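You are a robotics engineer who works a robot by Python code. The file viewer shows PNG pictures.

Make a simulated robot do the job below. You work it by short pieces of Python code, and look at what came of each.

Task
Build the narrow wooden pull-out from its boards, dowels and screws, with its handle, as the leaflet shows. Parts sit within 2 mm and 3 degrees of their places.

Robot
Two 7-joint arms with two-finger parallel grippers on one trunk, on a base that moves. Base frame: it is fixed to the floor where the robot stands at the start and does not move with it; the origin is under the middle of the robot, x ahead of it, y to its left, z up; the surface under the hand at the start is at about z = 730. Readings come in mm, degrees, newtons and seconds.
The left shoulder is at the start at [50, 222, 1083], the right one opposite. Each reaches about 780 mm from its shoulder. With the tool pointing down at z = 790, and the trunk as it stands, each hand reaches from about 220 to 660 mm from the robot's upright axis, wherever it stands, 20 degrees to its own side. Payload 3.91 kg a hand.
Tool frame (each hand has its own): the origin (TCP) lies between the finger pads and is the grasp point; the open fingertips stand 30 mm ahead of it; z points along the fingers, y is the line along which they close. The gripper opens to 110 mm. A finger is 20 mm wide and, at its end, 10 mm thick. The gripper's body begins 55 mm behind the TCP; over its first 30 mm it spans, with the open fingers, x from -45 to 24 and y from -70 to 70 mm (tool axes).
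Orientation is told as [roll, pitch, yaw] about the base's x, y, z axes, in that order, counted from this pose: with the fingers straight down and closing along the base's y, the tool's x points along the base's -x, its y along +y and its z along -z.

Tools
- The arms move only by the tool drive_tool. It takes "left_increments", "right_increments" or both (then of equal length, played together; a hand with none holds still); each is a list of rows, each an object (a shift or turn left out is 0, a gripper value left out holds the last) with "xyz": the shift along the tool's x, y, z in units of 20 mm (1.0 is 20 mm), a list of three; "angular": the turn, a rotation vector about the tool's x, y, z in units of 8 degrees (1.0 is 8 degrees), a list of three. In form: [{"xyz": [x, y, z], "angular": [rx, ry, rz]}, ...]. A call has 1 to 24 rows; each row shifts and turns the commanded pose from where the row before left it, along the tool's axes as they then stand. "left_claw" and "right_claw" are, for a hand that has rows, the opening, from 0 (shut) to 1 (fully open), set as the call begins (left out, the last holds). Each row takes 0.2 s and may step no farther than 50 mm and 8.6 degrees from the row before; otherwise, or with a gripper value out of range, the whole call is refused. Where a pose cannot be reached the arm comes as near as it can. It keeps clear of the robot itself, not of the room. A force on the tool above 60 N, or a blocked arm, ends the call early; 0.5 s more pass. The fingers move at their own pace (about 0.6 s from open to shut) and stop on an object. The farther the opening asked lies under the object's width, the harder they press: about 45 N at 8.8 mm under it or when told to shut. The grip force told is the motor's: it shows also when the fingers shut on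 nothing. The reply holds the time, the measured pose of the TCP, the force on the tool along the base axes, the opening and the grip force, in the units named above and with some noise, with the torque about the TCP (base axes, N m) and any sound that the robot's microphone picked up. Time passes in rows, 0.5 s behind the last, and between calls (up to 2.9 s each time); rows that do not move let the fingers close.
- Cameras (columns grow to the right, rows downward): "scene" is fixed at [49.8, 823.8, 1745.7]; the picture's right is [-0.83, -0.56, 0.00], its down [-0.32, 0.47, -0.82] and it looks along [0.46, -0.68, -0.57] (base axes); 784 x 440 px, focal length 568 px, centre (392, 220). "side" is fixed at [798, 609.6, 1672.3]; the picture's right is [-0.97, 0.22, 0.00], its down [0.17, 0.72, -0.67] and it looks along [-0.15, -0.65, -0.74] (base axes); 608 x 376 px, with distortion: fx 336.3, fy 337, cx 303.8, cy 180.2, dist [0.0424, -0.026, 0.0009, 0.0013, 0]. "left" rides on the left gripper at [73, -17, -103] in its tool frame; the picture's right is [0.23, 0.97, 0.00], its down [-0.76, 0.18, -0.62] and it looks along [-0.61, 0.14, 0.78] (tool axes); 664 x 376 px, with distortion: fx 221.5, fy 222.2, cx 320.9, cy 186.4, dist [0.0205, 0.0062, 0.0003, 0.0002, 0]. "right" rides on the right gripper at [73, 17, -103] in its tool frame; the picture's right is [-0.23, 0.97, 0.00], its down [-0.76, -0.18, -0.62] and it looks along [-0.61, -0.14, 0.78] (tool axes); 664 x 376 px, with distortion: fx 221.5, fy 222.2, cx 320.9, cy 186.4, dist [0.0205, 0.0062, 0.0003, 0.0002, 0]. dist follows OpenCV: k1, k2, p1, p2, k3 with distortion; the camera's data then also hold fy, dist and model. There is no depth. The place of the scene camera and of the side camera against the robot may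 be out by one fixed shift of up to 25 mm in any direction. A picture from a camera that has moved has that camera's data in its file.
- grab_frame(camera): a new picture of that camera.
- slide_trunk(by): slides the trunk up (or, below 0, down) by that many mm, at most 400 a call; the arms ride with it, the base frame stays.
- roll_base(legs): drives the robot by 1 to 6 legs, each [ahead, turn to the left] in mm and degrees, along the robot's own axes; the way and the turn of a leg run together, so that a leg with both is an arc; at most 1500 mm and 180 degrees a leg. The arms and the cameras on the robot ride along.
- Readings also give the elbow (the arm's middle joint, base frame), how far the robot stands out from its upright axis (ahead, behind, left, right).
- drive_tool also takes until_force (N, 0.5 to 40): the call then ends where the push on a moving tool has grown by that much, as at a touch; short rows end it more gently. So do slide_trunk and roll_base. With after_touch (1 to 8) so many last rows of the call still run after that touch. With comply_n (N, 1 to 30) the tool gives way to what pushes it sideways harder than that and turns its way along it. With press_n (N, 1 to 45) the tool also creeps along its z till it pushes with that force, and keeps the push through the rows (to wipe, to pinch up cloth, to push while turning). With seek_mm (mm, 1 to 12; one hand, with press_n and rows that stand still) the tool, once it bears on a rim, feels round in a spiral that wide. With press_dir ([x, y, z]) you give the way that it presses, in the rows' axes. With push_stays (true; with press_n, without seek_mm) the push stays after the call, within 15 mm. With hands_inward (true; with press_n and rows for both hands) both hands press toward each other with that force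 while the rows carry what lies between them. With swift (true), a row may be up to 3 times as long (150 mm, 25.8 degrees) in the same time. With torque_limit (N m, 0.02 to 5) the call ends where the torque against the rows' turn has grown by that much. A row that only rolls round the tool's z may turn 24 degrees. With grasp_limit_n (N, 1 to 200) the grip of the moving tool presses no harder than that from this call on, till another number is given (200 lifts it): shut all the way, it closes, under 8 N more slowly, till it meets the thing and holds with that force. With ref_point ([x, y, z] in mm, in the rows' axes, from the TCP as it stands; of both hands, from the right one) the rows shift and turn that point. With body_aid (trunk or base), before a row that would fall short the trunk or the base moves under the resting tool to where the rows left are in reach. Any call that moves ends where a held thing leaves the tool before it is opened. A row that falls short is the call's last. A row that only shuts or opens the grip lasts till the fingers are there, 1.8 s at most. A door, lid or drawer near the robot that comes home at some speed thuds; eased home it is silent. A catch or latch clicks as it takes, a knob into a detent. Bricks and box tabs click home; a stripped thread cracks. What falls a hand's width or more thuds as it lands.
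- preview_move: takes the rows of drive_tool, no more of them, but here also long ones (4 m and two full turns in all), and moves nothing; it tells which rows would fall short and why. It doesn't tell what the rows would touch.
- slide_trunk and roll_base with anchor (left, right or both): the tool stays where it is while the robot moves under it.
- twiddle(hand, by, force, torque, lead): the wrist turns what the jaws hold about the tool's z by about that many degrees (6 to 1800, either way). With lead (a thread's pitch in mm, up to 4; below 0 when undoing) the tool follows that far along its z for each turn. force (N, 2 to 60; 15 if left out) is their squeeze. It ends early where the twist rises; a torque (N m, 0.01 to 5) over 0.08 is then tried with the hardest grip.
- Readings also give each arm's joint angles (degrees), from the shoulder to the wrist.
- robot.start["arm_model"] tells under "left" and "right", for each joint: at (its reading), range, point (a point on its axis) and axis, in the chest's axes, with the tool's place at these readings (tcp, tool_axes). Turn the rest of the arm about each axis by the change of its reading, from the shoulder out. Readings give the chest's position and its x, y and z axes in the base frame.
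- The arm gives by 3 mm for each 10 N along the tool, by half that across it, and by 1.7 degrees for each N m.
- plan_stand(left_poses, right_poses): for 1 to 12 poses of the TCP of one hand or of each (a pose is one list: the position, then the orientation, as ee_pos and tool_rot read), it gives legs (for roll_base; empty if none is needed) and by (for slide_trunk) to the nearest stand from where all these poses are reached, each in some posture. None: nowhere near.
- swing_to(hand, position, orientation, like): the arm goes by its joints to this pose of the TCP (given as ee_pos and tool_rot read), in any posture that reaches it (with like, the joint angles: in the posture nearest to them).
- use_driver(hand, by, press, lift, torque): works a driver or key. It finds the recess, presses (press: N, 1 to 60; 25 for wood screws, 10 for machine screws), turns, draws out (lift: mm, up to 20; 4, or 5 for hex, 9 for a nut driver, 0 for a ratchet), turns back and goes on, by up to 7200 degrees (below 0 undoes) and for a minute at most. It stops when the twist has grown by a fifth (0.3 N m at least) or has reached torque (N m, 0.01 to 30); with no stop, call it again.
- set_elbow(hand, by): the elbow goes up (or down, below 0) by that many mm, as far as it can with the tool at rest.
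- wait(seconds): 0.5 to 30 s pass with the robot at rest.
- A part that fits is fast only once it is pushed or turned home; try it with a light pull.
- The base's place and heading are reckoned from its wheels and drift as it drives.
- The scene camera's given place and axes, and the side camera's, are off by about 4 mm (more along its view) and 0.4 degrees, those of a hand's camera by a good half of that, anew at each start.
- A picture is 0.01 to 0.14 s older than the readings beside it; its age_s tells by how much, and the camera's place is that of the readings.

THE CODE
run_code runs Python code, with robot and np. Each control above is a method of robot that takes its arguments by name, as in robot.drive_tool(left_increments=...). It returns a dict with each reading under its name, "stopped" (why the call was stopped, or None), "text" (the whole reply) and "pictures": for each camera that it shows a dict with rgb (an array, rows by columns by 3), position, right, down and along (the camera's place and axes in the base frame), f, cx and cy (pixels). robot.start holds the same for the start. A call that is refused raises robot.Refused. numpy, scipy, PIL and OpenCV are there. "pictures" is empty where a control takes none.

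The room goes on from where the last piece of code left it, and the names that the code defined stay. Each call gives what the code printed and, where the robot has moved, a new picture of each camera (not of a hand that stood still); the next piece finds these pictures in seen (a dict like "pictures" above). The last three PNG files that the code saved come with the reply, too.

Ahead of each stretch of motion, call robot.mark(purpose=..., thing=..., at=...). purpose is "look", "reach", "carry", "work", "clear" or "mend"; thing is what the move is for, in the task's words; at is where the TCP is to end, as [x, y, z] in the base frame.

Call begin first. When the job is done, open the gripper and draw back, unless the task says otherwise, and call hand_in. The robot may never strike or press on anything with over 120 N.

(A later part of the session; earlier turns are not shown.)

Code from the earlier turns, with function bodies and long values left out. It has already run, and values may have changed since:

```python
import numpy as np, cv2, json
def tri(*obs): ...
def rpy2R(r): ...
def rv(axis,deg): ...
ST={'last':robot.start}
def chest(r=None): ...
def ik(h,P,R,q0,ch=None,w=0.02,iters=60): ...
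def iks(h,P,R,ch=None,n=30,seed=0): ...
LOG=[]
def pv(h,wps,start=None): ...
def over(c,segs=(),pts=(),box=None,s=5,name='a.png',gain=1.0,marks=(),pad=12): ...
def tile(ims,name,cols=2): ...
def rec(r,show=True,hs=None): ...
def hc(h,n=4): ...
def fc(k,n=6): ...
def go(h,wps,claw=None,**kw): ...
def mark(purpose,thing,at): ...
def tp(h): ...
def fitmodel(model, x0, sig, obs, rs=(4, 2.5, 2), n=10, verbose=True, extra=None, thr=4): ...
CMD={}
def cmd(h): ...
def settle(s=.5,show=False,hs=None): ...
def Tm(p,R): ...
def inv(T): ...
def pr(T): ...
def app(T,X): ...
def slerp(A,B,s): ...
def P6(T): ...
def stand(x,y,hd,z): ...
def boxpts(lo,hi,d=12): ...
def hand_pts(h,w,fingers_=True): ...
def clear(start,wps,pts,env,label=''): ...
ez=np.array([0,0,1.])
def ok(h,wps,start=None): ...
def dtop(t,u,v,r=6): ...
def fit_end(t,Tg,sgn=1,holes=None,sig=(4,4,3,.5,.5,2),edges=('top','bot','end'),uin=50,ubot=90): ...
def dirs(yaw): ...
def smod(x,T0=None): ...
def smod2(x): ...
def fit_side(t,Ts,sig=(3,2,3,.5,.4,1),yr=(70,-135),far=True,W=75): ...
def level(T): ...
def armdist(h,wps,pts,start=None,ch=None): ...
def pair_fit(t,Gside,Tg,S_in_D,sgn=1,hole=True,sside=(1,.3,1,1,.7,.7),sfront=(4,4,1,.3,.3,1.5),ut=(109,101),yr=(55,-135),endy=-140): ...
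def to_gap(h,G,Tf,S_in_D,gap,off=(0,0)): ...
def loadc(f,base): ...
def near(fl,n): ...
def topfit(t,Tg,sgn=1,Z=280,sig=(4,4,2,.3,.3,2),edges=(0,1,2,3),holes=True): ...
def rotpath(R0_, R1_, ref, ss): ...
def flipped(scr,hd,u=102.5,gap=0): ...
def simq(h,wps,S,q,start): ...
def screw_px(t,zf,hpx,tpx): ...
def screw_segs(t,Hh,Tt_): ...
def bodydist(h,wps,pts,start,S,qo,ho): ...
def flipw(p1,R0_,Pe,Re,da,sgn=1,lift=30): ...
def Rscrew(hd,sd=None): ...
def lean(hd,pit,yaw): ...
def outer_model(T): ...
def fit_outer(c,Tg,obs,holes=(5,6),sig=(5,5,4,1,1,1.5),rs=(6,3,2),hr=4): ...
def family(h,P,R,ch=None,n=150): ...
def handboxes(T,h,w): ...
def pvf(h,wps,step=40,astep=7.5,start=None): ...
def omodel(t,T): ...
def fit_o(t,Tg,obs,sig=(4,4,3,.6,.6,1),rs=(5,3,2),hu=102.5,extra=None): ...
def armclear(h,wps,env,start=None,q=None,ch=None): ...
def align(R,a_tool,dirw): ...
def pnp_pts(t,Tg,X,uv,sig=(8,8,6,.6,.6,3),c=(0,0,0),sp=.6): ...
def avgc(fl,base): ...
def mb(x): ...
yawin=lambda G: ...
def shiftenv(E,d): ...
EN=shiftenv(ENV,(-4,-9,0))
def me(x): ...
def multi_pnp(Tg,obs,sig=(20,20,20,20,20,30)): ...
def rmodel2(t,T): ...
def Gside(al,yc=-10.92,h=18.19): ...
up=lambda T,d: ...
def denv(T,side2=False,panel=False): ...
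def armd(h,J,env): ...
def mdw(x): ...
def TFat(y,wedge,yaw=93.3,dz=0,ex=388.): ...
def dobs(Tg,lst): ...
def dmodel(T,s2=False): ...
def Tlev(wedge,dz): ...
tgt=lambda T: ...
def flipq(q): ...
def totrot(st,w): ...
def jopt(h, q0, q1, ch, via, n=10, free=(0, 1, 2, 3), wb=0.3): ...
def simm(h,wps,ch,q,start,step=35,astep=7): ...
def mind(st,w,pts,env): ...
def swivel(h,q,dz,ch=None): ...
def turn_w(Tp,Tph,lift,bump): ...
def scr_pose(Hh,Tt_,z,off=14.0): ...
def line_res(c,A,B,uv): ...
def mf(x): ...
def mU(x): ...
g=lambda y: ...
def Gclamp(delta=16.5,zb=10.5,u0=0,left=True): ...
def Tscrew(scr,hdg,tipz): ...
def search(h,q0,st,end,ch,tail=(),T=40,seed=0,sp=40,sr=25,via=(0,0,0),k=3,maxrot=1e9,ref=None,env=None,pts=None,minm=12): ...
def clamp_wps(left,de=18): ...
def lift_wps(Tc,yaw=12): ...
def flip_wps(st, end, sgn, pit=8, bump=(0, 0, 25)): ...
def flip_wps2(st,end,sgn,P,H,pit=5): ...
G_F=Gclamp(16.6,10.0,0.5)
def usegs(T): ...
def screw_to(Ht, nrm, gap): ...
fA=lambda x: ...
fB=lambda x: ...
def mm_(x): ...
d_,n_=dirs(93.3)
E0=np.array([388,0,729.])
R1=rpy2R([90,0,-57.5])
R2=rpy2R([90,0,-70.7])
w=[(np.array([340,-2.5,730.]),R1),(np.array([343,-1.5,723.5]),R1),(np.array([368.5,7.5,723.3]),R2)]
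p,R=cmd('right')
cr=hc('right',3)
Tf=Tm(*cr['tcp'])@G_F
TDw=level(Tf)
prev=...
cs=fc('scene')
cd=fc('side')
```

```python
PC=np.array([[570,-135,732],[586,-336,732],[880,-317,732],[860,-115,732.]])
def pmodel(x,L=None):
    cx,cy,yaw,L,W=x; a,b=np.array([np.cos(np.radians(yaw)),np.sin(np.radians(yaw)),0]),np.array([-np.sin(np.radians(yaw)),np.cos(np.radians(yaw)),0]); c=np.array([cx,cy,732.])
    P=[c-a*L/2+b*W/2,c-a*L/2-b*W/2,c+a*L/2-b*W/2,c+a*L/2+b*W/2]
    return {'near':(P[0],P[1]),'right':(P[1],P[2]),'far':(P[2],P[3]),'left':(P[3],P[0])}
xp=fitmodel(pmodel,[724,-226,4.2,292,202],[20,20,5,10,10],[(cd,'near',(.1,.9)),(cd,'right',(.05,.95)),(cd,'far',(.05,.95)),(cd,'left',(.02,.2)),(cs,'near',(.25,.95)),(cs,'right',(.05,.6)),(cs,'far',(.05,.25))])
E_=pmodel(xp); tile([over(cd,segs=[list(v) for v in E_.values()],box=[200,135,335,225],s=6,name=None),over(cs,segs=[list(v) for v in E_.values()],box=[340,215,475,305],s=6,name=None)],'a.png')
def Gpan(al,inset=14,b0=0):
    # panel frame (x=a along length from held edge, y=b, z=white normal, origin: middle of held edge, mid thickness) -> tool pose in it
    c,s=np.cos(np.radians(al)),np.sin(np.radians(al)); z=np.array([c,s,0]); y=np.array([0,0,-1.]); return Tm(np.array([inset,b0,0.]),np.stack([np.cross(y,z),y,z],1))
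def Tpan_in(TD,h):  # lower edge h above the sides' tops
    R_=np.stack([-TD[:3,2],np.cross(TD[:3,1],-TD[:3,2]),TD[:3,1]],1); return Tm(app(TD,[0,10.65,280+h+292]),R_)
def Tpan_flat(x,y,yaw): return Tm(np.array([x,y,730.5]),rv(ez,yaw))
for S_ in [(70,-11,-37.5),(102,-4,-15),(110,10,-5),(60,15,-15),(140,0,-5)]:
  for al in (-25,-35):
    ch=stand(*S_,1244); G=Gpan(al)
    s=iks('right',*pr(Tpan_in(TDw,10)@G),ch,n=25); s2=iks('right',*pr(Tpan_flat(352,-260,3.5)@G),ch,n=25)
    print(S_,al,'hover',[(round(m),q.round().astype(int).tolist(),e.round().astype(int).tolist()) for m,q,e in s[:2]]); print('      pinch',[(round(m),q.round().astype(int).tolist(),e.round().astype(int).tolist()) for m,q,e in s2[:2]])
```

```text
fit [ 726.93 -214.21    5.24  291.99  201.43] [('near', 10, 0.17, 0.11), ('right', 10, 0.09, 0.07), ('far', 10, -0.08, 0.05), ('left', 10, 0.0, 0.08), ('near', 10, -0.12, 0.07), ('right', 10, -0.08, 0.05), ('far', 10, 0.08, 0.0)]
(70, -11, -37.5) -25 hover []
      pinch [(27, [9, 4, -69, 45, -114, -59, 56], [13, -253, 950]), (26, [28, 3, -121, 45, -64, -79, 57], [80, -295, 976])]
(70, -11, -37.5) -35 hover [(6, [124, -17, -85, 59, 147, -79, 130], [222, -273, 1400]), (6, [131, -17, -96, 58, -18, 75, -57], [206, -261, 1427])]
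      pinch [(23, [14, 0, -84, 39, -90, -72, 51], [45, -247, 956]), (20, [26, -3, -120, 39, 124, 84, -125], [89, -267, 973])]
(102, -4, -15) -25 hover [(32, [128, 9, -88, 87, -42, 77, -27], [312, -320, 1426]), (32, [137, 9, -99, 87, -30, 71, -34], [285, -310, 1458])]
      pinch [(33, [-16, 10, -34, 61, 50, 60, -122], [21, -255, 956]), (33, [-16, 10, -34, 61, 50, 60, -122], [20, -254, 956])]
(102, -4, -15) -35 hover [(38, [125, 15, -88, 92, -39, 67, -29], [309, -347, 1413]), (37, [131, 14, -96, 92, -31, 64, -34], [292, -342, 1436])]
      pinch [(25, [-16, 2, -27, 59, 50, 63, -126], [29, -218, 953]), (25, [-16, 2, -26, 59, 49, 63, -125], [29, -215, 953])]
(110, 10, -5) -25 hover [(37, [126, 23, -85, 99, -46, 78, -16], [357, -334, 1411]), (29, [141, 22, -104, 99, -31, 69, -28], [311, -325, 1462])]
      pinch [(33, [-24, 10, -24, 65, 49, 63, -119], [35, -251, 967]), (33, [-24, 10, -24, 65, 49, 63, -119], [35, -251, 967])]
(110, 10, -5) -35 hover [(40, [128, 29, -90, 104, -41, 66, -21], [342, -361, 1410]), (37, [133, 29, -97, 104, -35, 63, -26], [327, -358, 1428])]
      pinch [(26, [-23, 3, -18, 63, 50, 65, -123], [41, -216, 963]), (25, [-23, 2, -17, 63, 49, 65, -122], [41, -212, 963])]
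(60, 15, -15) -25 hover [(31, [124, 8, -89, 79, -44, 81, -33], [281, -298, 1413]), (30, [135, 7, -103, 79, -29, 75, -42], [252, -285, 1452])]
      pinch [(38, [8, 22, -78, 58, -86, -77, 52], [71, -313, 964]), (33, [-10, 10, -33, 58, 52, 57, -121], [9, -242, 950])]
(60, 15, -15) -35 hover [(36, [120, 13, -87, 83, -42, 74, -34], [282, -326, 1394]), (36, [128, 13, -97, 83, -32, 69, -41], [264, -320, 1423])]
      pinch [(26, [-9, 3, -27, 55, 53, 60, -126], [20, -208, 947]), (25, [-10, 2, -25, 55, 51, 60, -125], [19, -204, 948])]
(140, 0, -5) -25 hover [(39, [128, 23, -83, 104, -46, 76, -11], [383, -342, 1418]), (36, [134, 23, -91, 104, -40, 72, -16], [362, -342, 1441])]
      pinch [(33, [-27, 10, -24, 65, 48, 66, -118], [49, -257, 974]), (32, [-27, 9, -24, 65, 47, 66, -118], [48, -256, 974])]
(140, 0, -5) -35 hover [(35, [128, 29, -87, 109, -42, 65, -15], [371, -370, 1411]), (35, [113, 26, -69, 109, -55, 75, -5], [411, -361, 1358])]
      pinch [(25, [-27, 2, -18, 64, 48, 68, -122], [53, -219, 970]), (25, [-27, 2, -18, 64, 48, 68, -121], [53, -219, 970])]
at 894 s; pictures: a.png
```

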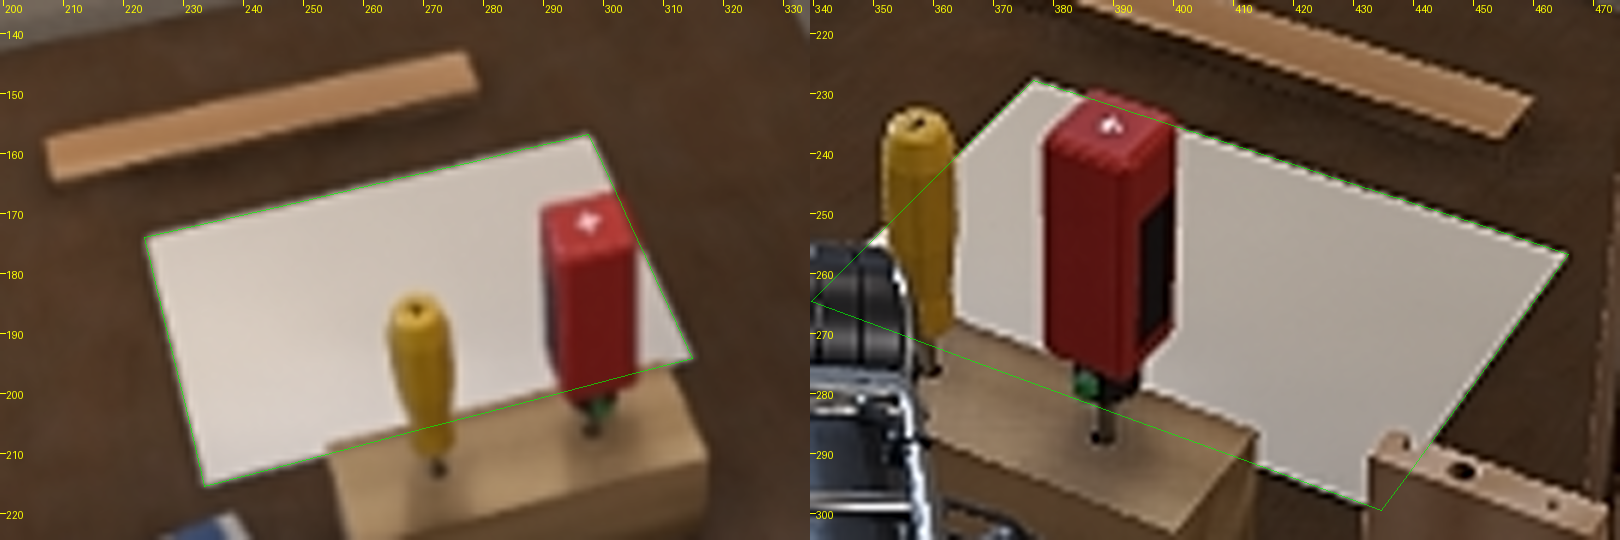

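```python
def arc(b,ahead,turn):
    t=np.radians(turn); ch_=ahead*(np.sinc(t/2/np.pi)); h=np.radians(b[2])+t/2; return (b[0]+ch_*np.cos(h),b[1]+ch_*np.sin(h),b[2]+turn)
D0=tuple(ST['last']['robot x, y, heading']); SP=arc(D0,80,33); print(D0,SP)
def anchored(h,q,P_,R_,b0,ahead,turn,z):
    for s in np.linspace(0,1,12)[1:]:
        q,e,a,J=ik(h,P_,R_,q,stand(*arc(b0,ahead*s,turn*s),z))
    return q,e,J[3]
qR=np.array(ST['last']['right_joint angles']); pR,RR=tp('right')
def Rslide(yaw=5,tilt=35): return rpy2R([0,-tilt,yaw])
def tipTCP(tip,R_): return np.array(tip,float)-R_@np.array([10,0,30.])
Rsl=Rslide()
w_rel=[(pR+[-14,-25,1],rv(ez,6)@RR),(pR+[-36,-70,3],rv(ez,22)@RR)]
Rm=slerp(w_rel[-1][1],Rsl,.3); Rm2=slerp(w_rel[-1][1],Rsl,.7)
w_go=[(np.array([322,-150,770.]),Rm),(np.array([400,-235,815.]),Rm2),(np.array([520,-240,805.]),Rsl)]
q1,e,mm,els=simm('right',w_rel+w_go,chest(),qR,(pR,RR)); print(q1.round(),e,mm,els[-1].round())
print(pv('right',w_rel+w_go,(pR,RR)))
envW={**{k:EN[k] for k in('table','wall','block','yellow','red','back')},**denv(TDw,True)}
clear(w_rel[0],w_rel[1:]+w_go,hand_pts('right',90),envW)
armclear('right',w_rel+w_go,envW)
q2,e,el=anchored('right',q1,*w_go[-1],D0,80,33,1053); print('after roll',q2.round(),e,el.round())
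chP=stand(*SP,1053); chPh=stand(*SP,1238)
w_sl=[(tipTCP([660,-227,745],Rsl),Rsl),(tipTCP([660,-227,732],Rsl),Rsl),(tipTCP([428,-256,732],Rsl),Rsl)]
q3,e,mm,els=simm('right',w_sl,chP,q2,w_go[-1]); print('slide',q3.round(),e,mm,els[-1].round())
G=Gpan(-25,10); Tpin=Tpan_flat(348,-264,6)@G; pp,Rp=pr(Tpin)
w_pi=[(w_sl[-1][0]+[-40,0,25],slerp(Rsl,Rp,.15)),(np.array([305,-245,775.]),slerp(Rsl,Rp,.65)),(pp-Rp[:,2]*55,Rp),(pp,Rp)]
q4,e,mm,els=simm('right',w_pi,chP,q3,w_sl[-1]); print('pinch',q4.round(),e,mm,els[-1].round())
qL2,e,el=anchored('left',np.array(ST['last']['left_joint angles']),*tp('left'),D0,80,33,1053); print('L',qL2.round(),e,el.round())
```

```text
(-14.2, 53.1, -37.2) (np.float64(59.60542541672466), np.float64(25.211253736800906), -4.200000000000003)
[ 102.  -12. -145.   51.  -29.   24.  170.] 14.545764096279552 2.0 [ 161. -270. 1096.]
right hand would fall short: row 5 (row 5: joint 3, 7 at its end (1 is at the shoulder); short by 29.0 mm and 7.0 degrees; another posture of the arm reaches the last pose; with body_aid the robot looks for a place from which the rows are in reach)
  clear  {'table': (20, [364, -196, 794]), 'front': (23, [356, -17, 722]), 'handle': (15, [341, -47, 723]), 'side2': (18, [328, -106, 747])}
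  arm axis {} [ 102.  -12. -145.   51.  -29.   24.  170.] [ 161. -270. 1096.]
after roll [ 113.   56. -145.  101.  -53.   15.  170.] 34.328018271944195 [ 243. -452. 1108.]
slide [ 107.   83. -145.  117.  -77.   13.  170.] 115.98178622921753 2.0 [ 122. -497. 1052.]
pinch [-30.  41. -34. 119. -88. -63.  21.] 190.7052216667805 2.0 [ -21. -378.  842.]
L [ 98.  45. -98.  88.  82. -82.  64.] 0.0018834872788683862 [ 363.  422. 1082.]
at 898 s; pictures: scene, side
```

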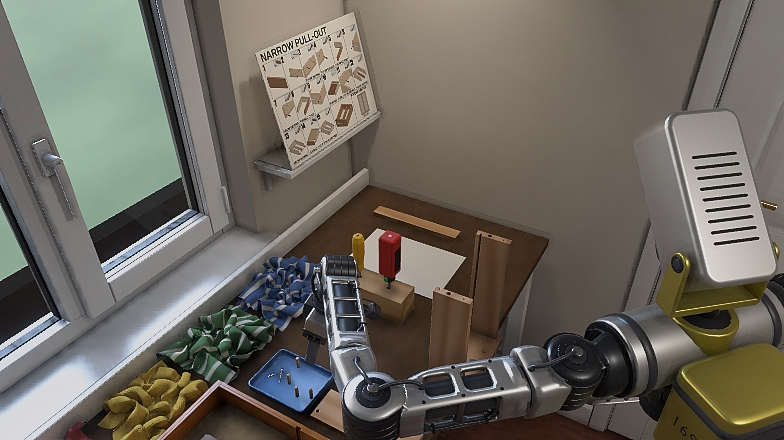

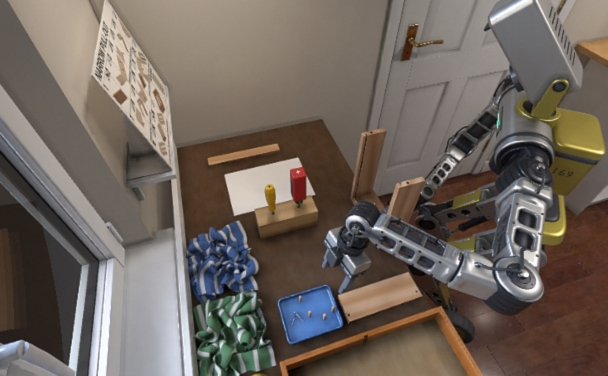

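```python
def Rslide(yaw=5,tilt=35): return rpy2R([0,tilt,yaw+180])
def tipTCP(tip,R_): return np.array(tip,float)-R_@np.array([-10,0,30.])
Rsl=Rslide(); print(Rsl.round(2))
Rm=slerp(w_rel[-1][1],Rsl,.3); Rm2=slerp(w_rel[-1][1],Rsl,.7)
w_go=[(np.array([322,-150,770.]),Rm),(np.array([400,-235,815.]),Rm2),(np.array([520,-240,805.]),Rsl)]
q1,e,mm,els=simm('right',w_rel+w_go,chest(),qR,(pR,RR)); print(q1.round(),e,mm,els[-1].round())
print(pv('right',w_rel+w_go,(pR,RR)))
clear(w_rel[0],w_rel[1:]+w_go,hand_pts('right',90),envW)
q2,e,el=anchored('right',q1,*w_go[-1],D0,80,33,1053); print('after roll',q2.round(),e,el.round())
w_sl=[(tipTCP([660,-227,745],Rsl),Rsl),(tipTCP([660,-227,732],Rsl),Rsl),(tipTCP([428,-256,732],Rsl),Rsl)]
q3,e,mm,els=simm('right',w_sl,chP,q2,w_go[-1]); print('slide',q3.round(),e,mm,els[-1].round())
w_pi=[(w_sl[-1][0]+[-40,0,25],slerp(Rsl,Rp,.15)),(np.array([305,-245,775.]),slerp(Rsl,Rp,.65)),(pp-Rp[:,2]*55,Rp),(pp,Rp)]
for k in range(1,5):
    q4,e,mm,els=simm('right',w_pi[:k],chP,q3,w_sl[-1]); print('pinch',q4.round(),round(e,1),round(mm),els[-1].round())
```

```text
[[ 0.82  0.09  0.57]
 [ 0.07 -1.    0.05]
 [ 0.57  0.   -0.82]]
[ 102.  -12. -145.   51.  151.  -24.  170.] 29.792629500946006 2.0 [ 161. -270. 1096.]
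right hand would fall short: row 4, 5 (row 4: joint 3, 5 at its end (1 is at the shoulder); short by 6.0 mm and 3.0 degrees; another posture of the arm reaches the last pose; with body_aid the robot looks for a place from which the rows are in reach)
  clear  {'table': (26, [352, -25, 722]), 'front': (23, [356, -17, 722]), 'handle': (15, [341, -47, 723]), 'side2': (8, [329, -96, 742])}
after roll [ 113.   56. -145.  101.  127.  -15.  170.] 34.33925763230536 [ 243. -452. 1108.]
slide [ 107.   83. -145.  117.  103.  -13.  170.] 115.99607039967651 2.0 [ 122. -497. 1052.]
pinch [-52. 145.  -9. 142. 154.  54. 168.] 89.9 2 [ 284. -388. 1185.]
pinch [-42.  70. -36. 140. 105.  63. 170.] 89.9 2 [  11. -471.  959.]
pinch [-52. -21.   9. 121. 162. -25. 101.] 136.3 2 [-107.  -81.  867.]
pinch [-42. -18.  11. 119. 162. -16. 102.] 136.3 2 [ -74. -100.  827.]
at 900 s; pictures: scene, side
```

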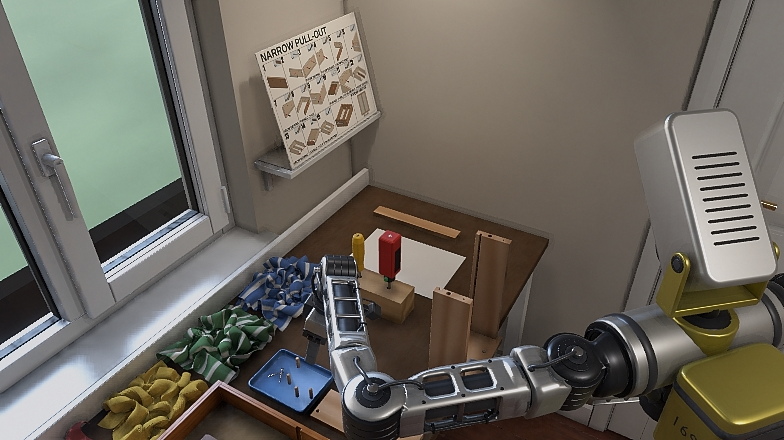

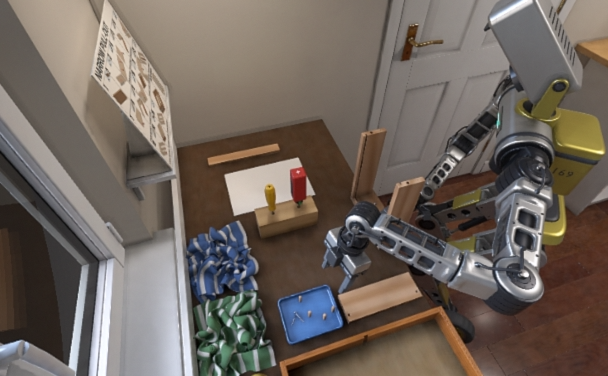

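```python
def show_iks(h,P_,R_,ch,n=40,k=8,lab=''):
    s=iks(h,P_,R_,ch,n=n); s=[x for x in s if x[0]>8]; s.sort(key=lambda x:x[2][2]); idx=np.unique(np.linspace(0,len(s)-1,k).round().astype(int)) if s else []
    print(lab)
    for i in idx: print('   ',round(s[i][0]),s[i][1].round().astype(int).tolist(),s[i][2].round().astype(int).tolist())
q_rel,e,mm,els=simm('right',w_rel,chest(),qR,(pR,RR)); print(q_rel.round(),els[-1].round())
for nm,R_ in (('camtop',Rslide()),('camlow',rpy2R([0,-35,5]))):
    show_iks('right',np.array([520,-240,805.]),R_,chest(),lab=nm+' D')
    show_iks('right',np.array([635,-227,762.]),R_,chP,lab=nm+' P start')
    show_iks('right',np.array([405,-256,762.]),R_,chP,lab=nm+' P end')
show_iks('right',pp,Rp,chP,lab='pinch low'); show_iks('right',pp,Rp,chPh,lab='pinch high'); show_iks('right',*pr(Tpan_in(TDw,10)@G),chPh,lab='hover'); show_iks('right',*pr(Tpan_in(TDw,-286)@G),chPh,lab='home')
```

```text
[  51.   21. -107.   88.   59.   29.   81.] [   8. -356.  868.]
camtop D
    15 [59, -8, -48, 54, -143, 67, 1] [127, -269, 915]
    21 [69, -2, -71, 54, -124, 58, 11] [128, -303, 955]
    22 [73, -1, -79, 54, -118, 55, 13] [130, -311, 972]
    23 [77, 0, -87, 54, -111, 51, 16] [132, -315, 989]
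    23 [84, 0, -99, 54, -100, 45, 18] [136, -317, 1017]
    11 [90, -2, -112, 54, 92, -38, -161] [143, -311, 1046]
    17 [96, -6, -127, 54, -71, 30, 16] [151, -296, 1075]
    17 [97, -6, -129, 54, -68, 30, 15] [152, -294, 1078]
camtop P start
    15 [42, 31, -40, 86, 34, -70, -157] [268, -354, 867]
    19 [43, 32, -42, 86, -145, 70, 25] [269, -359, 872]
    17 [43, 32, -43, 86, 36, -69, -155] [270, -362, 875]
    25 [51, 38, -56, 86, -139, 64, 32] [278, -383, 906]
    32 [63, 42, -75, 86, -132, 56, 41] [290, -399, 951]
camtop P end
camlow D
    15 [58, -8, -46, 54, 35, -68, 0] [127, -265, 912]
    23 [78, 0, -88, 54, 70, -50, 16] [132, -316, 992]
    18 [96, -5, -125, 54, 107, -31, 17] [149, -299, 1071]
    8 [96, -6, -126, 54, -72, 31, -164] [150, -298, 1073]
    8 [96, -6, -126, 54, -72, 31, -164] [150, -298, 1073]
    8 [96, -6, -126, 54, -71, 31, -164] [150, -297, 1074]
    17 [96, -6, -127, 54, 109, -30, 16] [150, -296, 1075]
camlow P start
    24 [30, 1, 0, 86, 6, -82, -8] [261, -217, 807]
    8 [37, 24, -29, 86, -152, 75, -164] [263, -327, 843]
    47 [45, 34, -45, 86, 37, -68, 27] [271, -366, 881]
    25 [51, 38, -57, 86, -138, 64, -147] [278, -384, 908]
    57 [61, 41, -72, 86, 47, -58, 40] [288, -398, 944]
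    41 [83, 42, -106, 86, -123, 44, -127] [312, -400, 1020]
    40 [84, 42, -107, 86, 57, -44, 54] [313, -400, 1023]
camlow P end
pinch low
    23 [-43, 8, -6, 119, 63, 28, -148] [-94, -226, 822]
    23 [-42, 9, -7, 119, 65, 29, -149] [-93, -233, 823]
    24 [-42, 10, -8, 119, -114, -30, 30] [-93, -238, 823]
    25 [-35, 34, -26, 119, -93, -55, 21] [-47, -348, 835]
    10 [156, 134, 137, 119, -85, -70, 22] [5, -399, 849]
    25 [-16, 51, -53, 119, -81, -78, 23] [35, -417, 857]
pinch high
    10 [-23, 2, -5, 65, -154, -50, 73] [-3, -203, 956]
    15 [-22, -8, 12, 65, 1, 48, -93] [5, -155, 957]
    36 [-20, 13, -22, 65, 50, 57, -118] [7, -251, 957]
    36 [-20, 13, -23, 65, 51, 57, -118] [8, -254, 957]
    44 [-15, 21, -38, 65, -113, -65, 56] [28, -289, 961]
    40 [-7, 27, -58, 65, -96, -75, 53] [61, -320, 967]
    19 [16, 31, -103, 65, -63, -96, 57] [153, -341, 982]
    9 [28, 26, -127, 65, -44, -106, 64] [203, -325, 990]
hover
    18 [108, 19, -64, 89, -64, 97, -15] [358, -298, 1334]
    21 [111, 20, -68, 89, -61, 94, -16] [352, -303, 1346]
    23 [113, 21, -71, 89, -59, 92, -18] [347, -306, 1354]
    11 [116, 21, -75, 89, 124, -90, 161] [340, -309, 1365]
    30 [122, 23, -84, 89, -49, 85, -23] [323, -313, 1391]
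    21 [131, 23, -96, 89, 140, -79, 151] [300, -312, 1422]
    28 [142, 20, -110, 89, -28, 73, -38] [269, -299, 1457]
home
    9 [42, 11, -43, 109, 60, -106, 151] [298, -259, 1029]
    10 [43, 12, -44, 109, 61, -105, 152] [300, -264, 1032]
    23 [54, 21, -58, 109, -109, 92, -22] [322, -306, 1079]
    25 [56, 22, -60, 109, -107, 90, -22] [326, -312, 1088]
    31 [62, 24, -67, 109, -103, 84, -20] [334, -324, 1113]
    35 [91, 28, -100, 109, -84, 57, -18] [357, -340, 1240]
    18 [116, 17, -129, 109, 122, -32, 150] [353, -292, 1352]
    16 [118, 16, -131, 109, -54, 30, -33] [351, -284, 1361]
at 900 s; pictures: none, as the robot has not moved
```

```python
w_rel=[(pR+[-14,-25,1],rv(ez,6)@RR),(pR+[-36,-70,3],rv(ez,14)@RR),(np.array([322,-150,760.]),rv(ez,10)@RR)]
clear(w_rel[0],w_rel[1:],hand_pts('right',90),envW); clear((pR,RR),w_rel[:1],hand_pts('right',90),envW)
print(pv('right',w_rel,(pR,RR)))
q1,e,mm,els=simm('right',w_rel,chest(),qR,(pR,RR),15,3); print(q1.round(),e,mm,els[-1].round())
def anch_z(h,q,P_,R_,b,z0,z1):
    for z in np.linspace(z0,z1,10)[1:]: q,e,a,J=ik(h,P_,R_,q,stand(*b,z))
    return q,e,J[3]
q2,e,el=anch_z('right',q1,*w_rel[-1],D0,1053,1238); print('up',q2.round(),e,el.round())
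q2,e,el=anchored('right',q2,*w_rel[-1],D0,80,33,1238); print('roll',q2.round(),e,el.round())
qL2,e,el=anch_z('left',np.array(ST['last']['left_joint angles']),*tp('left'),D0,1053,1238); print('L up',qL2.round(),e,el.round())
qL2,e,el=anchored('left',qL2,*tp('left'),D0,80,33,1238); print('L',qL2.round(),e,el.round())
for nm,R_ in (('camtop',Rslide()),('camlow',rpy2R([0,-35,5]))):
    show_iks('right',np.array([635,-227,762.]),R_,chPh,lab=nm+' P start',k=6)
    show_iks('right',np.array([405,-256,762.]),R_,chPh,lab=nm+' P end',k=6)
```

```text
clear  {'table': (27, [351, -26, 723]), 'front': (23, [356, -17, 722]), 'handle': (14, [343, -44, 723]), 'side2': (15, [329, -95, 738])}
  clear  {'table': (27, [356, -17, 722]), 'front': (22, [370, 8, 721]), 'handle': (16, [356, -17, 722]), 'side2': (49, [360, -9, 722])}
every row is in reach
[ 46.  36. -96. 100.  67.  23.  72.] 0.008510296681383415 31.852076599530683 [ -62. -390.  877.]
up [  37.   12. -111.   46.   52.   55.   94.] 8.928769847950351e-05 [   2. -291.  997.]
roll [ 12.  42. -96.  76.  69.  69.  63.] 0.0015823523232871303 [ 125. -386. 1007.]
L up [  83.   80. -114.   89.   73.  -54.   71.] 0.0011436191681252462 [ 389.  390. 1222.]
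L [  83.   39. -111.   79.   73.  -58.   69.] 0.001973680612773315 [ 379.  397. 1200.]
camtop P start
    10 [36, 20, -46, 54, 29, -39, -162] [263, -303, 1015]
    10 [36, 21, -47, 54, 30, -39, -162] [263, -304, 1016]
    14 [37, 21, -49, 54, -150, 39, 20] [265, -306, 1018]
    22 [46, 26, -73, 54, -142, 33, 34] [287, -328, 1050]
    25 [49, 27, -80, 54, -139, 31, 39] [295, -331, 1061]
    27 [66, 24, -120, 54, -133, 19, 67] [337, -323, 1117]
camtop P end
    10 [-15, -13, 21, 106, 15, -58, 141] [41, -134, 952]
    14 [-15, 34, -19, 106, 13, -45, -158] [33, -358, 992]
    36 [-6, 47, -37, 106, 8, -43, -136] [71, -409, 1026]
    12 [67, 51, -135, 106, -10, -44, -64] [253, -435, 1147]
camlow P start
    19 [27, -4, 9, 54, 3, -47, -19] [248, -194, 983]
    32 [28, 9, -17, 54, 16, -45, -1] [246, -251, 987]
    15 [39, 23, -55, 54, -147, 37, -157] [270, -313, 1026]
    50 [50, 27, -82, 54, 41, -31, 39] [296, -332, 1063]
    29 [58, 27, -99, 54, -135, 26, -129] [315, -333, 1089]
    11 [73, 19, -136, 54, 44, -14, 84] [354, -306, 1139]
camlow P end
    19 [-18, -4, 13, 106, 16, -56, -28] [23, -178, 949]
    13 [-16, -10, 18, 106, 15, -58, -35] [34, -149, 950]
    38 [-17, 29, -14, 106, 14, -47, 15] [24, -336, 982]
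    38 [35, 59, -93, 106, -3, -41, 86] [172, -452, 1100]
    9 [69, 50, -138, 106, -11, -44, 119] [261, -431, 1151]
at 902 s; pictures: scene, side
```

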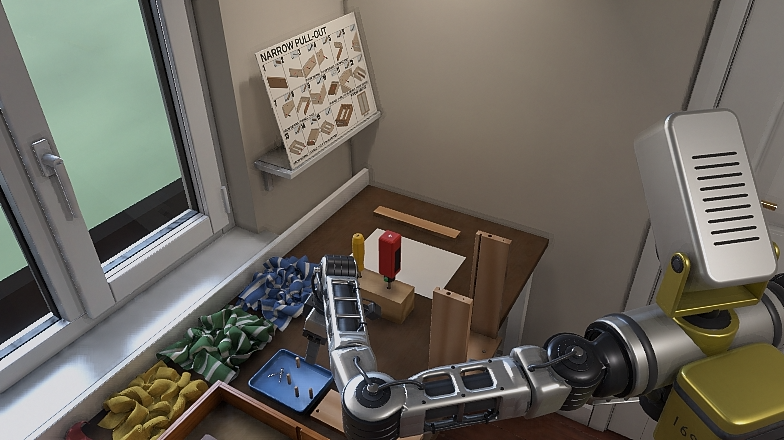

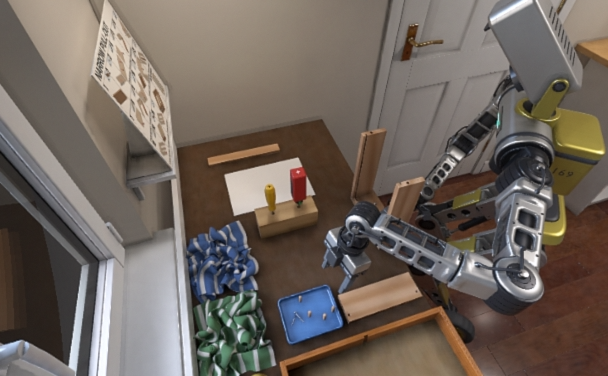

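```python
Rsl=rpy2R([0,-35,5])
def tipTCP(tip,R_): return np.array(tip,float)-R_@np.array([10,0,30.])
PP=boxpts((0,-101,-1.5),(292,101,1.5),20); PPt=app(inv(G),PP)
hovP=pr(Tpan_in(TDw,12)@G)
envP={**envW,'div':(Tm(np.array([790,-410,736.5]),rv(ez,4)),(-142,-22,-8),(142,22,8))}
lift0=(pp+[-25,0,30],Rp)
for nm,qq in (('B',[-7,27,-58,65,-96,-75,53]),('A',[-15,21,-38,65,67,65,-124])):
    qa,e,a,J=ik('right',*lift0,qq,chPh)
    for qh in ([122,23,-84,89,-49,85,-23],):
        qb,e,a,J=ik('right',*hovP,qh,chPh)
        w,Q=jopt('right',qa,qb,chPh,via=(400,-270,1090),n=10)
        print(nm,qa.round(),qb.round(),totrot(lift0,w))
        for P_,R_ in w: print('   ',P_.round(),'far end',(P_+R_@app(inv(G),[292,0,0])).round(),'n',(R_@inv(G)[:3,2]).round(1))
        clear(lift0,w,np.vstack([PPt,hand_pts('right',3)]),envP)
        q,e,mm,els=simm('right',w,chPh,qa,lift0); print(q.round(),round(e,1),round(mm))
```

```text
B [-13.  33. -57.  78. -95. -77.  48.] [122.  22. -84.  88. -49.  85. -23.] (189, 734)
    [ 367. -298.  827.] far end [ 610. -167.  771.] n [0.1 0.2 1. ]
    [ 377. -313.  897.] far end [ 572. -145.  781.] n [0.2 0.4 0.9]
    [ 382. -307.  966.] far end [ 539. -131.  811.] n [0.1 0.6 0.8]
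    [ 388. -284. 1028.] far end [ 517. -106.  853.] n [0.  0.7 0.7]
    [ 396. -254. 1083.] far end [503. -73. 896.] n [-0.2  0.8  0.6]
    [ 408. -223. 1136.] far end [495. -43. 937.] n [-0.4  0.8  0.5]
    [ 424. -189. 1191.] far end [491. -20. 975.] n [-0.7  0.7  0.3]
    [ 438. -144. 1249.] far end [ 484.    0. 1011.] n [-0.9  0.5  0.1]
    [ 443.  -78. 1298.] far end [ 464.   15. 1033.] n [-1.   0.2  0. ]
    [ 435.   13. 1318.] far end [ 435.   13. 1036.] n [-1. -0. -0.]
  clear  {'table': (27, [367, -298, 827]), 'block': (19, [352, -282, 797]), 'red': (32, [398, -249, 1092]), 'front': (37, [380, -309, 943]), 'side1': (12, [435, 13, 1318]), 'side2': (-7, [439, -136, 1255])}
[ -18.  145.   38.  117. -162.  -42.   98.] 150.7 2
A [ -23.   25.  -37.   78.   69.   65. -129.] [122.  22. -84.  88. -49.  85. -23.] (200, 721)
    [ 355. -292.  830.] far end [ 593. -144.  858.] n [-0.2  0.1  1. ]
    [ 371. -302.  900.] far end [536. -76. 929.] n [-0.4  0.2  0.9]
    [ 382. -301.  968.] far end [472. -34. 987.] n [-0.5  0.1  0.9]
    [ 390. -288. 1032.] far end [ 410.   -7. 1034.] n [-0.6  0.   0.8]
    [ 397. -266. 1089.] far end [ 356.   12. 1064.] n [-0.7 -0.   0.7]
    [ 406. -234. 1141.] far end [ 316.   24. 1071.] n [-0.8 -0.1  0.6]
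    [ 419. -191. 1191.] far end [ 301.   30. 1061.] n [-0.8 -0.1  0.5]
    [ 431. -135. 1242.] far end [ 318.   29. 1043.] n [-0.9 -0.2  0.4]
    [ 436.  -66. 1288.] far end [ 365.   24. 1031.] n [-1.  -0.1  0.2]
    [ 435.   13. 1318.] far end [ 435.   13. 1036.] n [-1. -0. -0.]
  clear  {'table': (30, [333, -263, 760]), 'wall': (47, [390, -288, 1032]), 'block': (21, [344, -278, 795]), 'red': (50, [342, -275, 788]), 'front': (55, [335, -266, 767]), 'side1': (12, [435, 13, 1318]), 'side2': (-7, [383, -299, 979])}
[107.  18. -62.  88. -65.  98. -15.] 0.0 17
at 902 s; pictures: none, as the robot has not moved
```

```python
CMD['right']=tp('right'); pR,RR=cmd('right')
w_rel=[(pR+[-14,-25,3],rv(ez,6)@RR),(pR+[-40,-70,5],rv(ez,14)@RR),(np.array([316,-150,760.]),rv(ez,10)@RR)]
mark('clear','front with the sides',w_rel[-1][0])
r=go('right',[(pR+[0,0,2],RR)],claw=0.82,pad=1,show=False)
assert ok('right',w_rel,cmd('right'))
r=go('right',w_rel,step=22)
```

```text
t=905.3 stopped=None
  R p=[ 316.  -148.7  758.6] rpy=[ 90.1   0.3 -60.6] F=[1.1, 0.4, -0.5] T=[0.01, 0.01, -0.02] w=90.2 g=0.1 q=[45, 37, -94, 101, 66, 22, 72] el=[-70, -386, 875]
  | stops so far: 2, the hardest at 65 N
  err right [ 0.04 -1.34  1.41] 0.49
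at 905 s; pictures: scene, right, side
```

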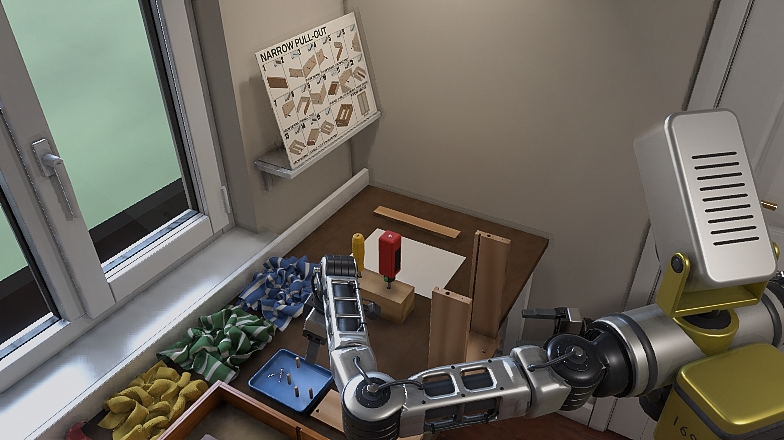

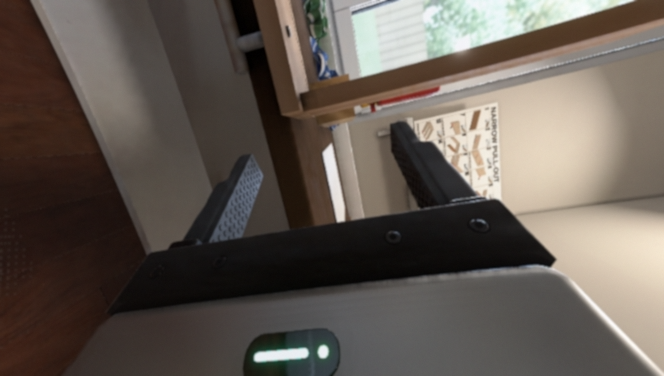

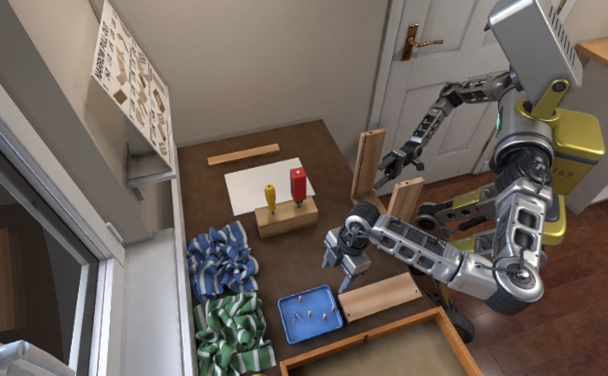

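```python
qR=np.array(ST['last']['right_joint angles']); stR=cmd('right'); hovS=(np.array([465,-250,815.]),Rsl)
res=[]
for qg in ([58,-8,-46,54,35,-68,0],[70,0,-70,54,55,-58,10],[78,0,-88,54,70,-50,16]):
    qb,e,a,J=ik('right',*hovS,qg,chest())
    for via in [(365,-225,800),(375,-235,810)]:
        w,Q=jopt('right',qR,qb,chest(),via=via,n=8); w[-1]=hovS
        q,e,mm,els=simm('right',w,chest(),qR,stR,25,5); print(qb.round(),totrot(stR,w),q.round(),round(e,1),round(mm),els[-1].round(),round(mind(stR,w,hand_pts('right',60),envW)))
        res.append((w,q))
for w,q in res[::2]:
    q2,e,el=anch_z('right',q,*hovS,D0,1053,1238); q2,e,el=anchored('right',q2,*hovS,D0,80,33,1238); print('roll',q2.round(),round(e,1),el.round())
    w_sl=[(tipTCP([660,-227,745],Rsl),Rsl),(tipTCP([660,-227,732],Rsl),Rsl),(tipTCP([428,-256,732],Rsl),Rsl)]
    q3,e,mm,els=simm('right',w_sl,chPh,q2,hovS); print('slide',q3.round(),round(e,1),round(mm),els[-1].round(),els[:,1].min())
```

```text
[ 51.   2. -46.  76.  35. -77.   5.] (102, 207) [ 72.  12. -80.  76.  59. -59.  23.] 0.0 35 [  86. -362.  968.] 33
[ 51.   2. -46.  76.  35. -77.   5.] (103, 213) [ 73.  12. -80.  76.  59. -59.  23.] 0.0 35 [  86. -362.  970.] 36
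[ 67.  11. -71.  76.  53. -64.  19.] (97, 206) [ 83.  13. -97.  76.  69. -49.  29.] 0.0 36 [  93. -369. 1018.] 32
[ 67.  11. -71.  76.  53. -64.  19.] (98, 211) [ 83.  13. -96.  76.  69. -49.  29.] 0.0 36 [  93. -369. 1018.] 36
[ 79.  13. -90.  76.  65. -53.  27.] (96, 206) [  92.   11. -110.   76.   78.  -40.   32.] 0.0 34 [ 102. -364. 1059.] 31
[ 79.  13. -90.  76.  65. -53.  27.] (96, 211) [  92.   11. -109.   76.   78.  -40.   32.] 0.0 34 [ 102. -364. 1057.] 36
roll [ 35.  58. -77. 107.  16. -46.  65.] 0.0 [ 178. -449. 1097.]
slide [ 24.  58. -76. 104.   2. -41.  73.] 0.0 40 [ 152. -446. 1079.] -445.7524989754051
roll [ 50.  58. -96. 107.  14. -44.  76.] 0.0 [ 206. -452. 1125.]
slide [ 40.  58. -96. 104.  -1. -40.  86.] 0.0 40 [ 184. -450. 1102.] -449.5370465592662
roll [  60.   57. -110.  107.   12.  -42.   85.] 0.0 [ 227. -450. 1145.]
slide [  49.   57. -108.  104.   -3.  -41.   94.] 0.0 27 [ 205. -448. 1116.] -448.24080637797334
at 905 s; pictures: none, as the robot has not moved
```

```python
print(EN['wall'][0].round(2),EN['wall'][1:])
cs=fc('scene'); cd=fc('side')
print('door handle tip',tri((cs,775,206),(cd,441,42)))
for qg in ([40,-3,-20,76,15,-85,-8],[35,-8,0,76,0,-88,-15],[46,0,-35,76,28,-80,0]):
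    qb,e,a,J=ik('right',*hovS,qg,chest())
    for via in [(370,-230,805)]:
        w,Q=jopt('right',qR,qb,chest(),via=via,n=10); w[-1]=hovS
        q,e,mm,els=simm('right',w,chest(),qR,stR,25,5); print(qb.round(),totrot(stR,w),q.round(),round(e,1),round(mm),els[-1].round(),round(mind(stR,w,hand_pts('right',60),envW)))
        q2,e,el=anch_z('right',q,*hovS,D0,1053,1238); q2,e,el=anchored('right',q2,*hovS,D0,80,33,1238); print('   roll',q2.round(),round(e,1),el.round())
        q3,e,mm,els=simm('right',w_sl,chPh,q2,hovS); print('   slide',q3.round(),round(e,1),round(mm),els[-1].round(),els[:,1].min())
        res.append((w,q))
```

```text
[[  1.    -0.08   0.   378.  ]
 [  0.08   1.     0.    91.  ]
 [  0.     0.     1.   729.  ]
 [  0.     0.     0.     1.  ]] ((-900, -700, -700), (800, -648, 1500))
door handle tip (array([ -56.84, -559.11, 1012.95]), [1.9, 1.9])
[ 42. -11. -25.  76.  17. -84. -10.] (109, 211) [ 60.   8. -61.  76.  46. -69.  14.] 0.0 31 [  83. -334.  915.] 36
   roll [ 15.  52. -52. 107.  18. -50.  49.] 0.0 [ 139. -431. 1054.]
   slide [  5.  52. -51. 104.   7. -42.  54.] 0.0 40 [ 107. -427. 1045.] -426.9337978648346
[ 39. -21. -13.  76.   4. -86. -20.] (114, 210) [ 54.   4. -50.  76.  38. -75.   8.] 0.0 27 [  84. -308.  888.] 36
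   roll [  4.  45. -35. 107.  19. -53.  36.] 0.0 [ 111. -404. 1021.]
   slide [ -5.  45. -35. 104.  11. -43.  39.] 0.0 40 [  75. -401. 1018.] -400.8531995110857
[ 47.  -3. -37.  76.  28. -80.  -1.] (105, 211) [ 67.  11. -72.  76.  54. -63.  20.] 0.0 34 [  84. -353.  946.] 35
   roll [ 27.  57. -67. 107.  17. -47.  59.] 0.0 [ 164. -444. 1081.]
   slide [ 17.  56. -67. 104.   4. -41.  67.] 0.0 40 [ 135. -441. 1067.] -440.7860270448949
at 905 s; pictures: none, as the robot has not moved
```

```python
w,qx=res[6]
assert ok('right',w,stR)
mark('reach','bottom panel',tipTCP([660,-227,732],Rsl))
r=go('right',w,claw=0.3,step=25,astep=6)
if not r['stopped'] and 'short' not in r['text']:
    r=rec(robot.slide_trunk(by=183,anchor='both')); CMD.clear()
```

```text
t=910.1 stopped=None
  R p=[ 464.2 -249.1  812.7] rpy=[ -0.  -34.8   4.8] F=[-0.3, -0.3, 1.0] T=[0.04, -0.01, 0.02] w=33.1 g=0.0 q=[59, 8, -59, 76, 45, -70, 14] el=[79, -330, 907]
  | stops so far: 2, the hardest at 65 N
  err right [ 0.77 -0.88  2.34] 0.29
t=913.5 stopped=None
  L p=[620.9 238.4 890.8] rpy=[  0.3 -14.9  15.3] F=[0.0, -0.3, -0.2] T=[-0.02, -0.01, -0.03] w=65.9 g=0.1 q=[81, 81, -111, 89, 73, -54, 70] el=[385, 391, 1217]
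  R p=[ 463.2 -248.   811.1] rpy=[  0.2 -34.8   4.5] F=[0.6, 0.3, -0.3] T=[0.02, -0.04, -0.03] w=33.1 g=0.1 q=[47, 1, -65, 50, 41, -44, 4] el=[73, -280, 1038]
  | stops so far: 2, the hardest at 65 N
at 913 s; pictures: scene, right, side
```

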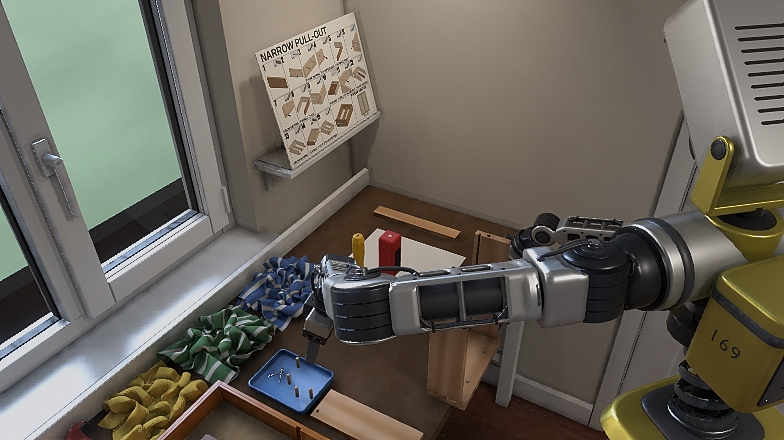

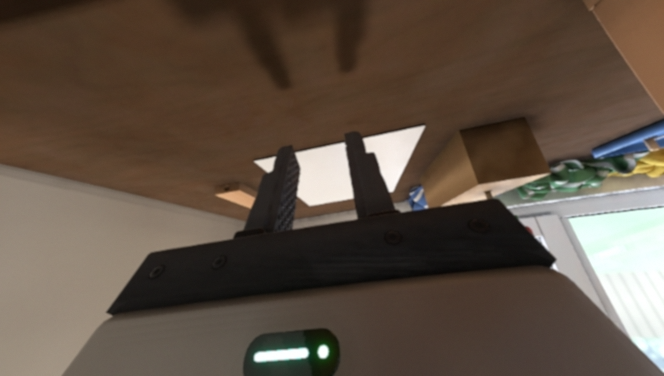

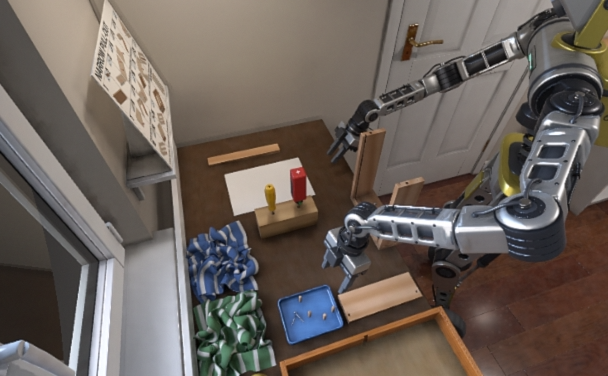

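```python
cr0=hc('right',3); cl0=hc('left',3)
r=rec(robot.roll_base(legs=[[80,33]],anchor='both')); CMD.clear()
print(r['robot x, y, heading'],chest()[0])
cr=hc('right',4); cl=hc('left',3)
E_=pmodel([725,-222,4.6,292,202])
tile([over(c,segs=[list(v) for v in E_.values()],box=[200,100,460,230],s=4,name=None) for c in (cr0,cr)],'a.png',1)
```

```text
t=919.1 stopped=None
  L p=[620.4 240.5 890.8] rpy=[  0.4 -14.9  15.5] F=[-0.9, -0.5, -0.1] T=[0.04, -0.01, 0.01] w=65.9 g=0.2 q=[81, 39, -107, 78, 72, -60, 67] el=[375, 399, 1192]
  R p=[ 467.2 -247.5  812.3] rpy=[  0.1 -35.    5.1] F=[-0.5, 0.7, -0.7] T=[0.02, 0.01, -0.02] w=33.1 g=0.1 q=[13, 51, -48, 107, 18, -50, 46] el=[136, -427, 1045]
  | stops so far: 2, the hardest at 65 N
[61.6, 26.0, -4.0] [  58.7   24.5 1236.7]
at 919 s; pictures: scene, side, a.png
```

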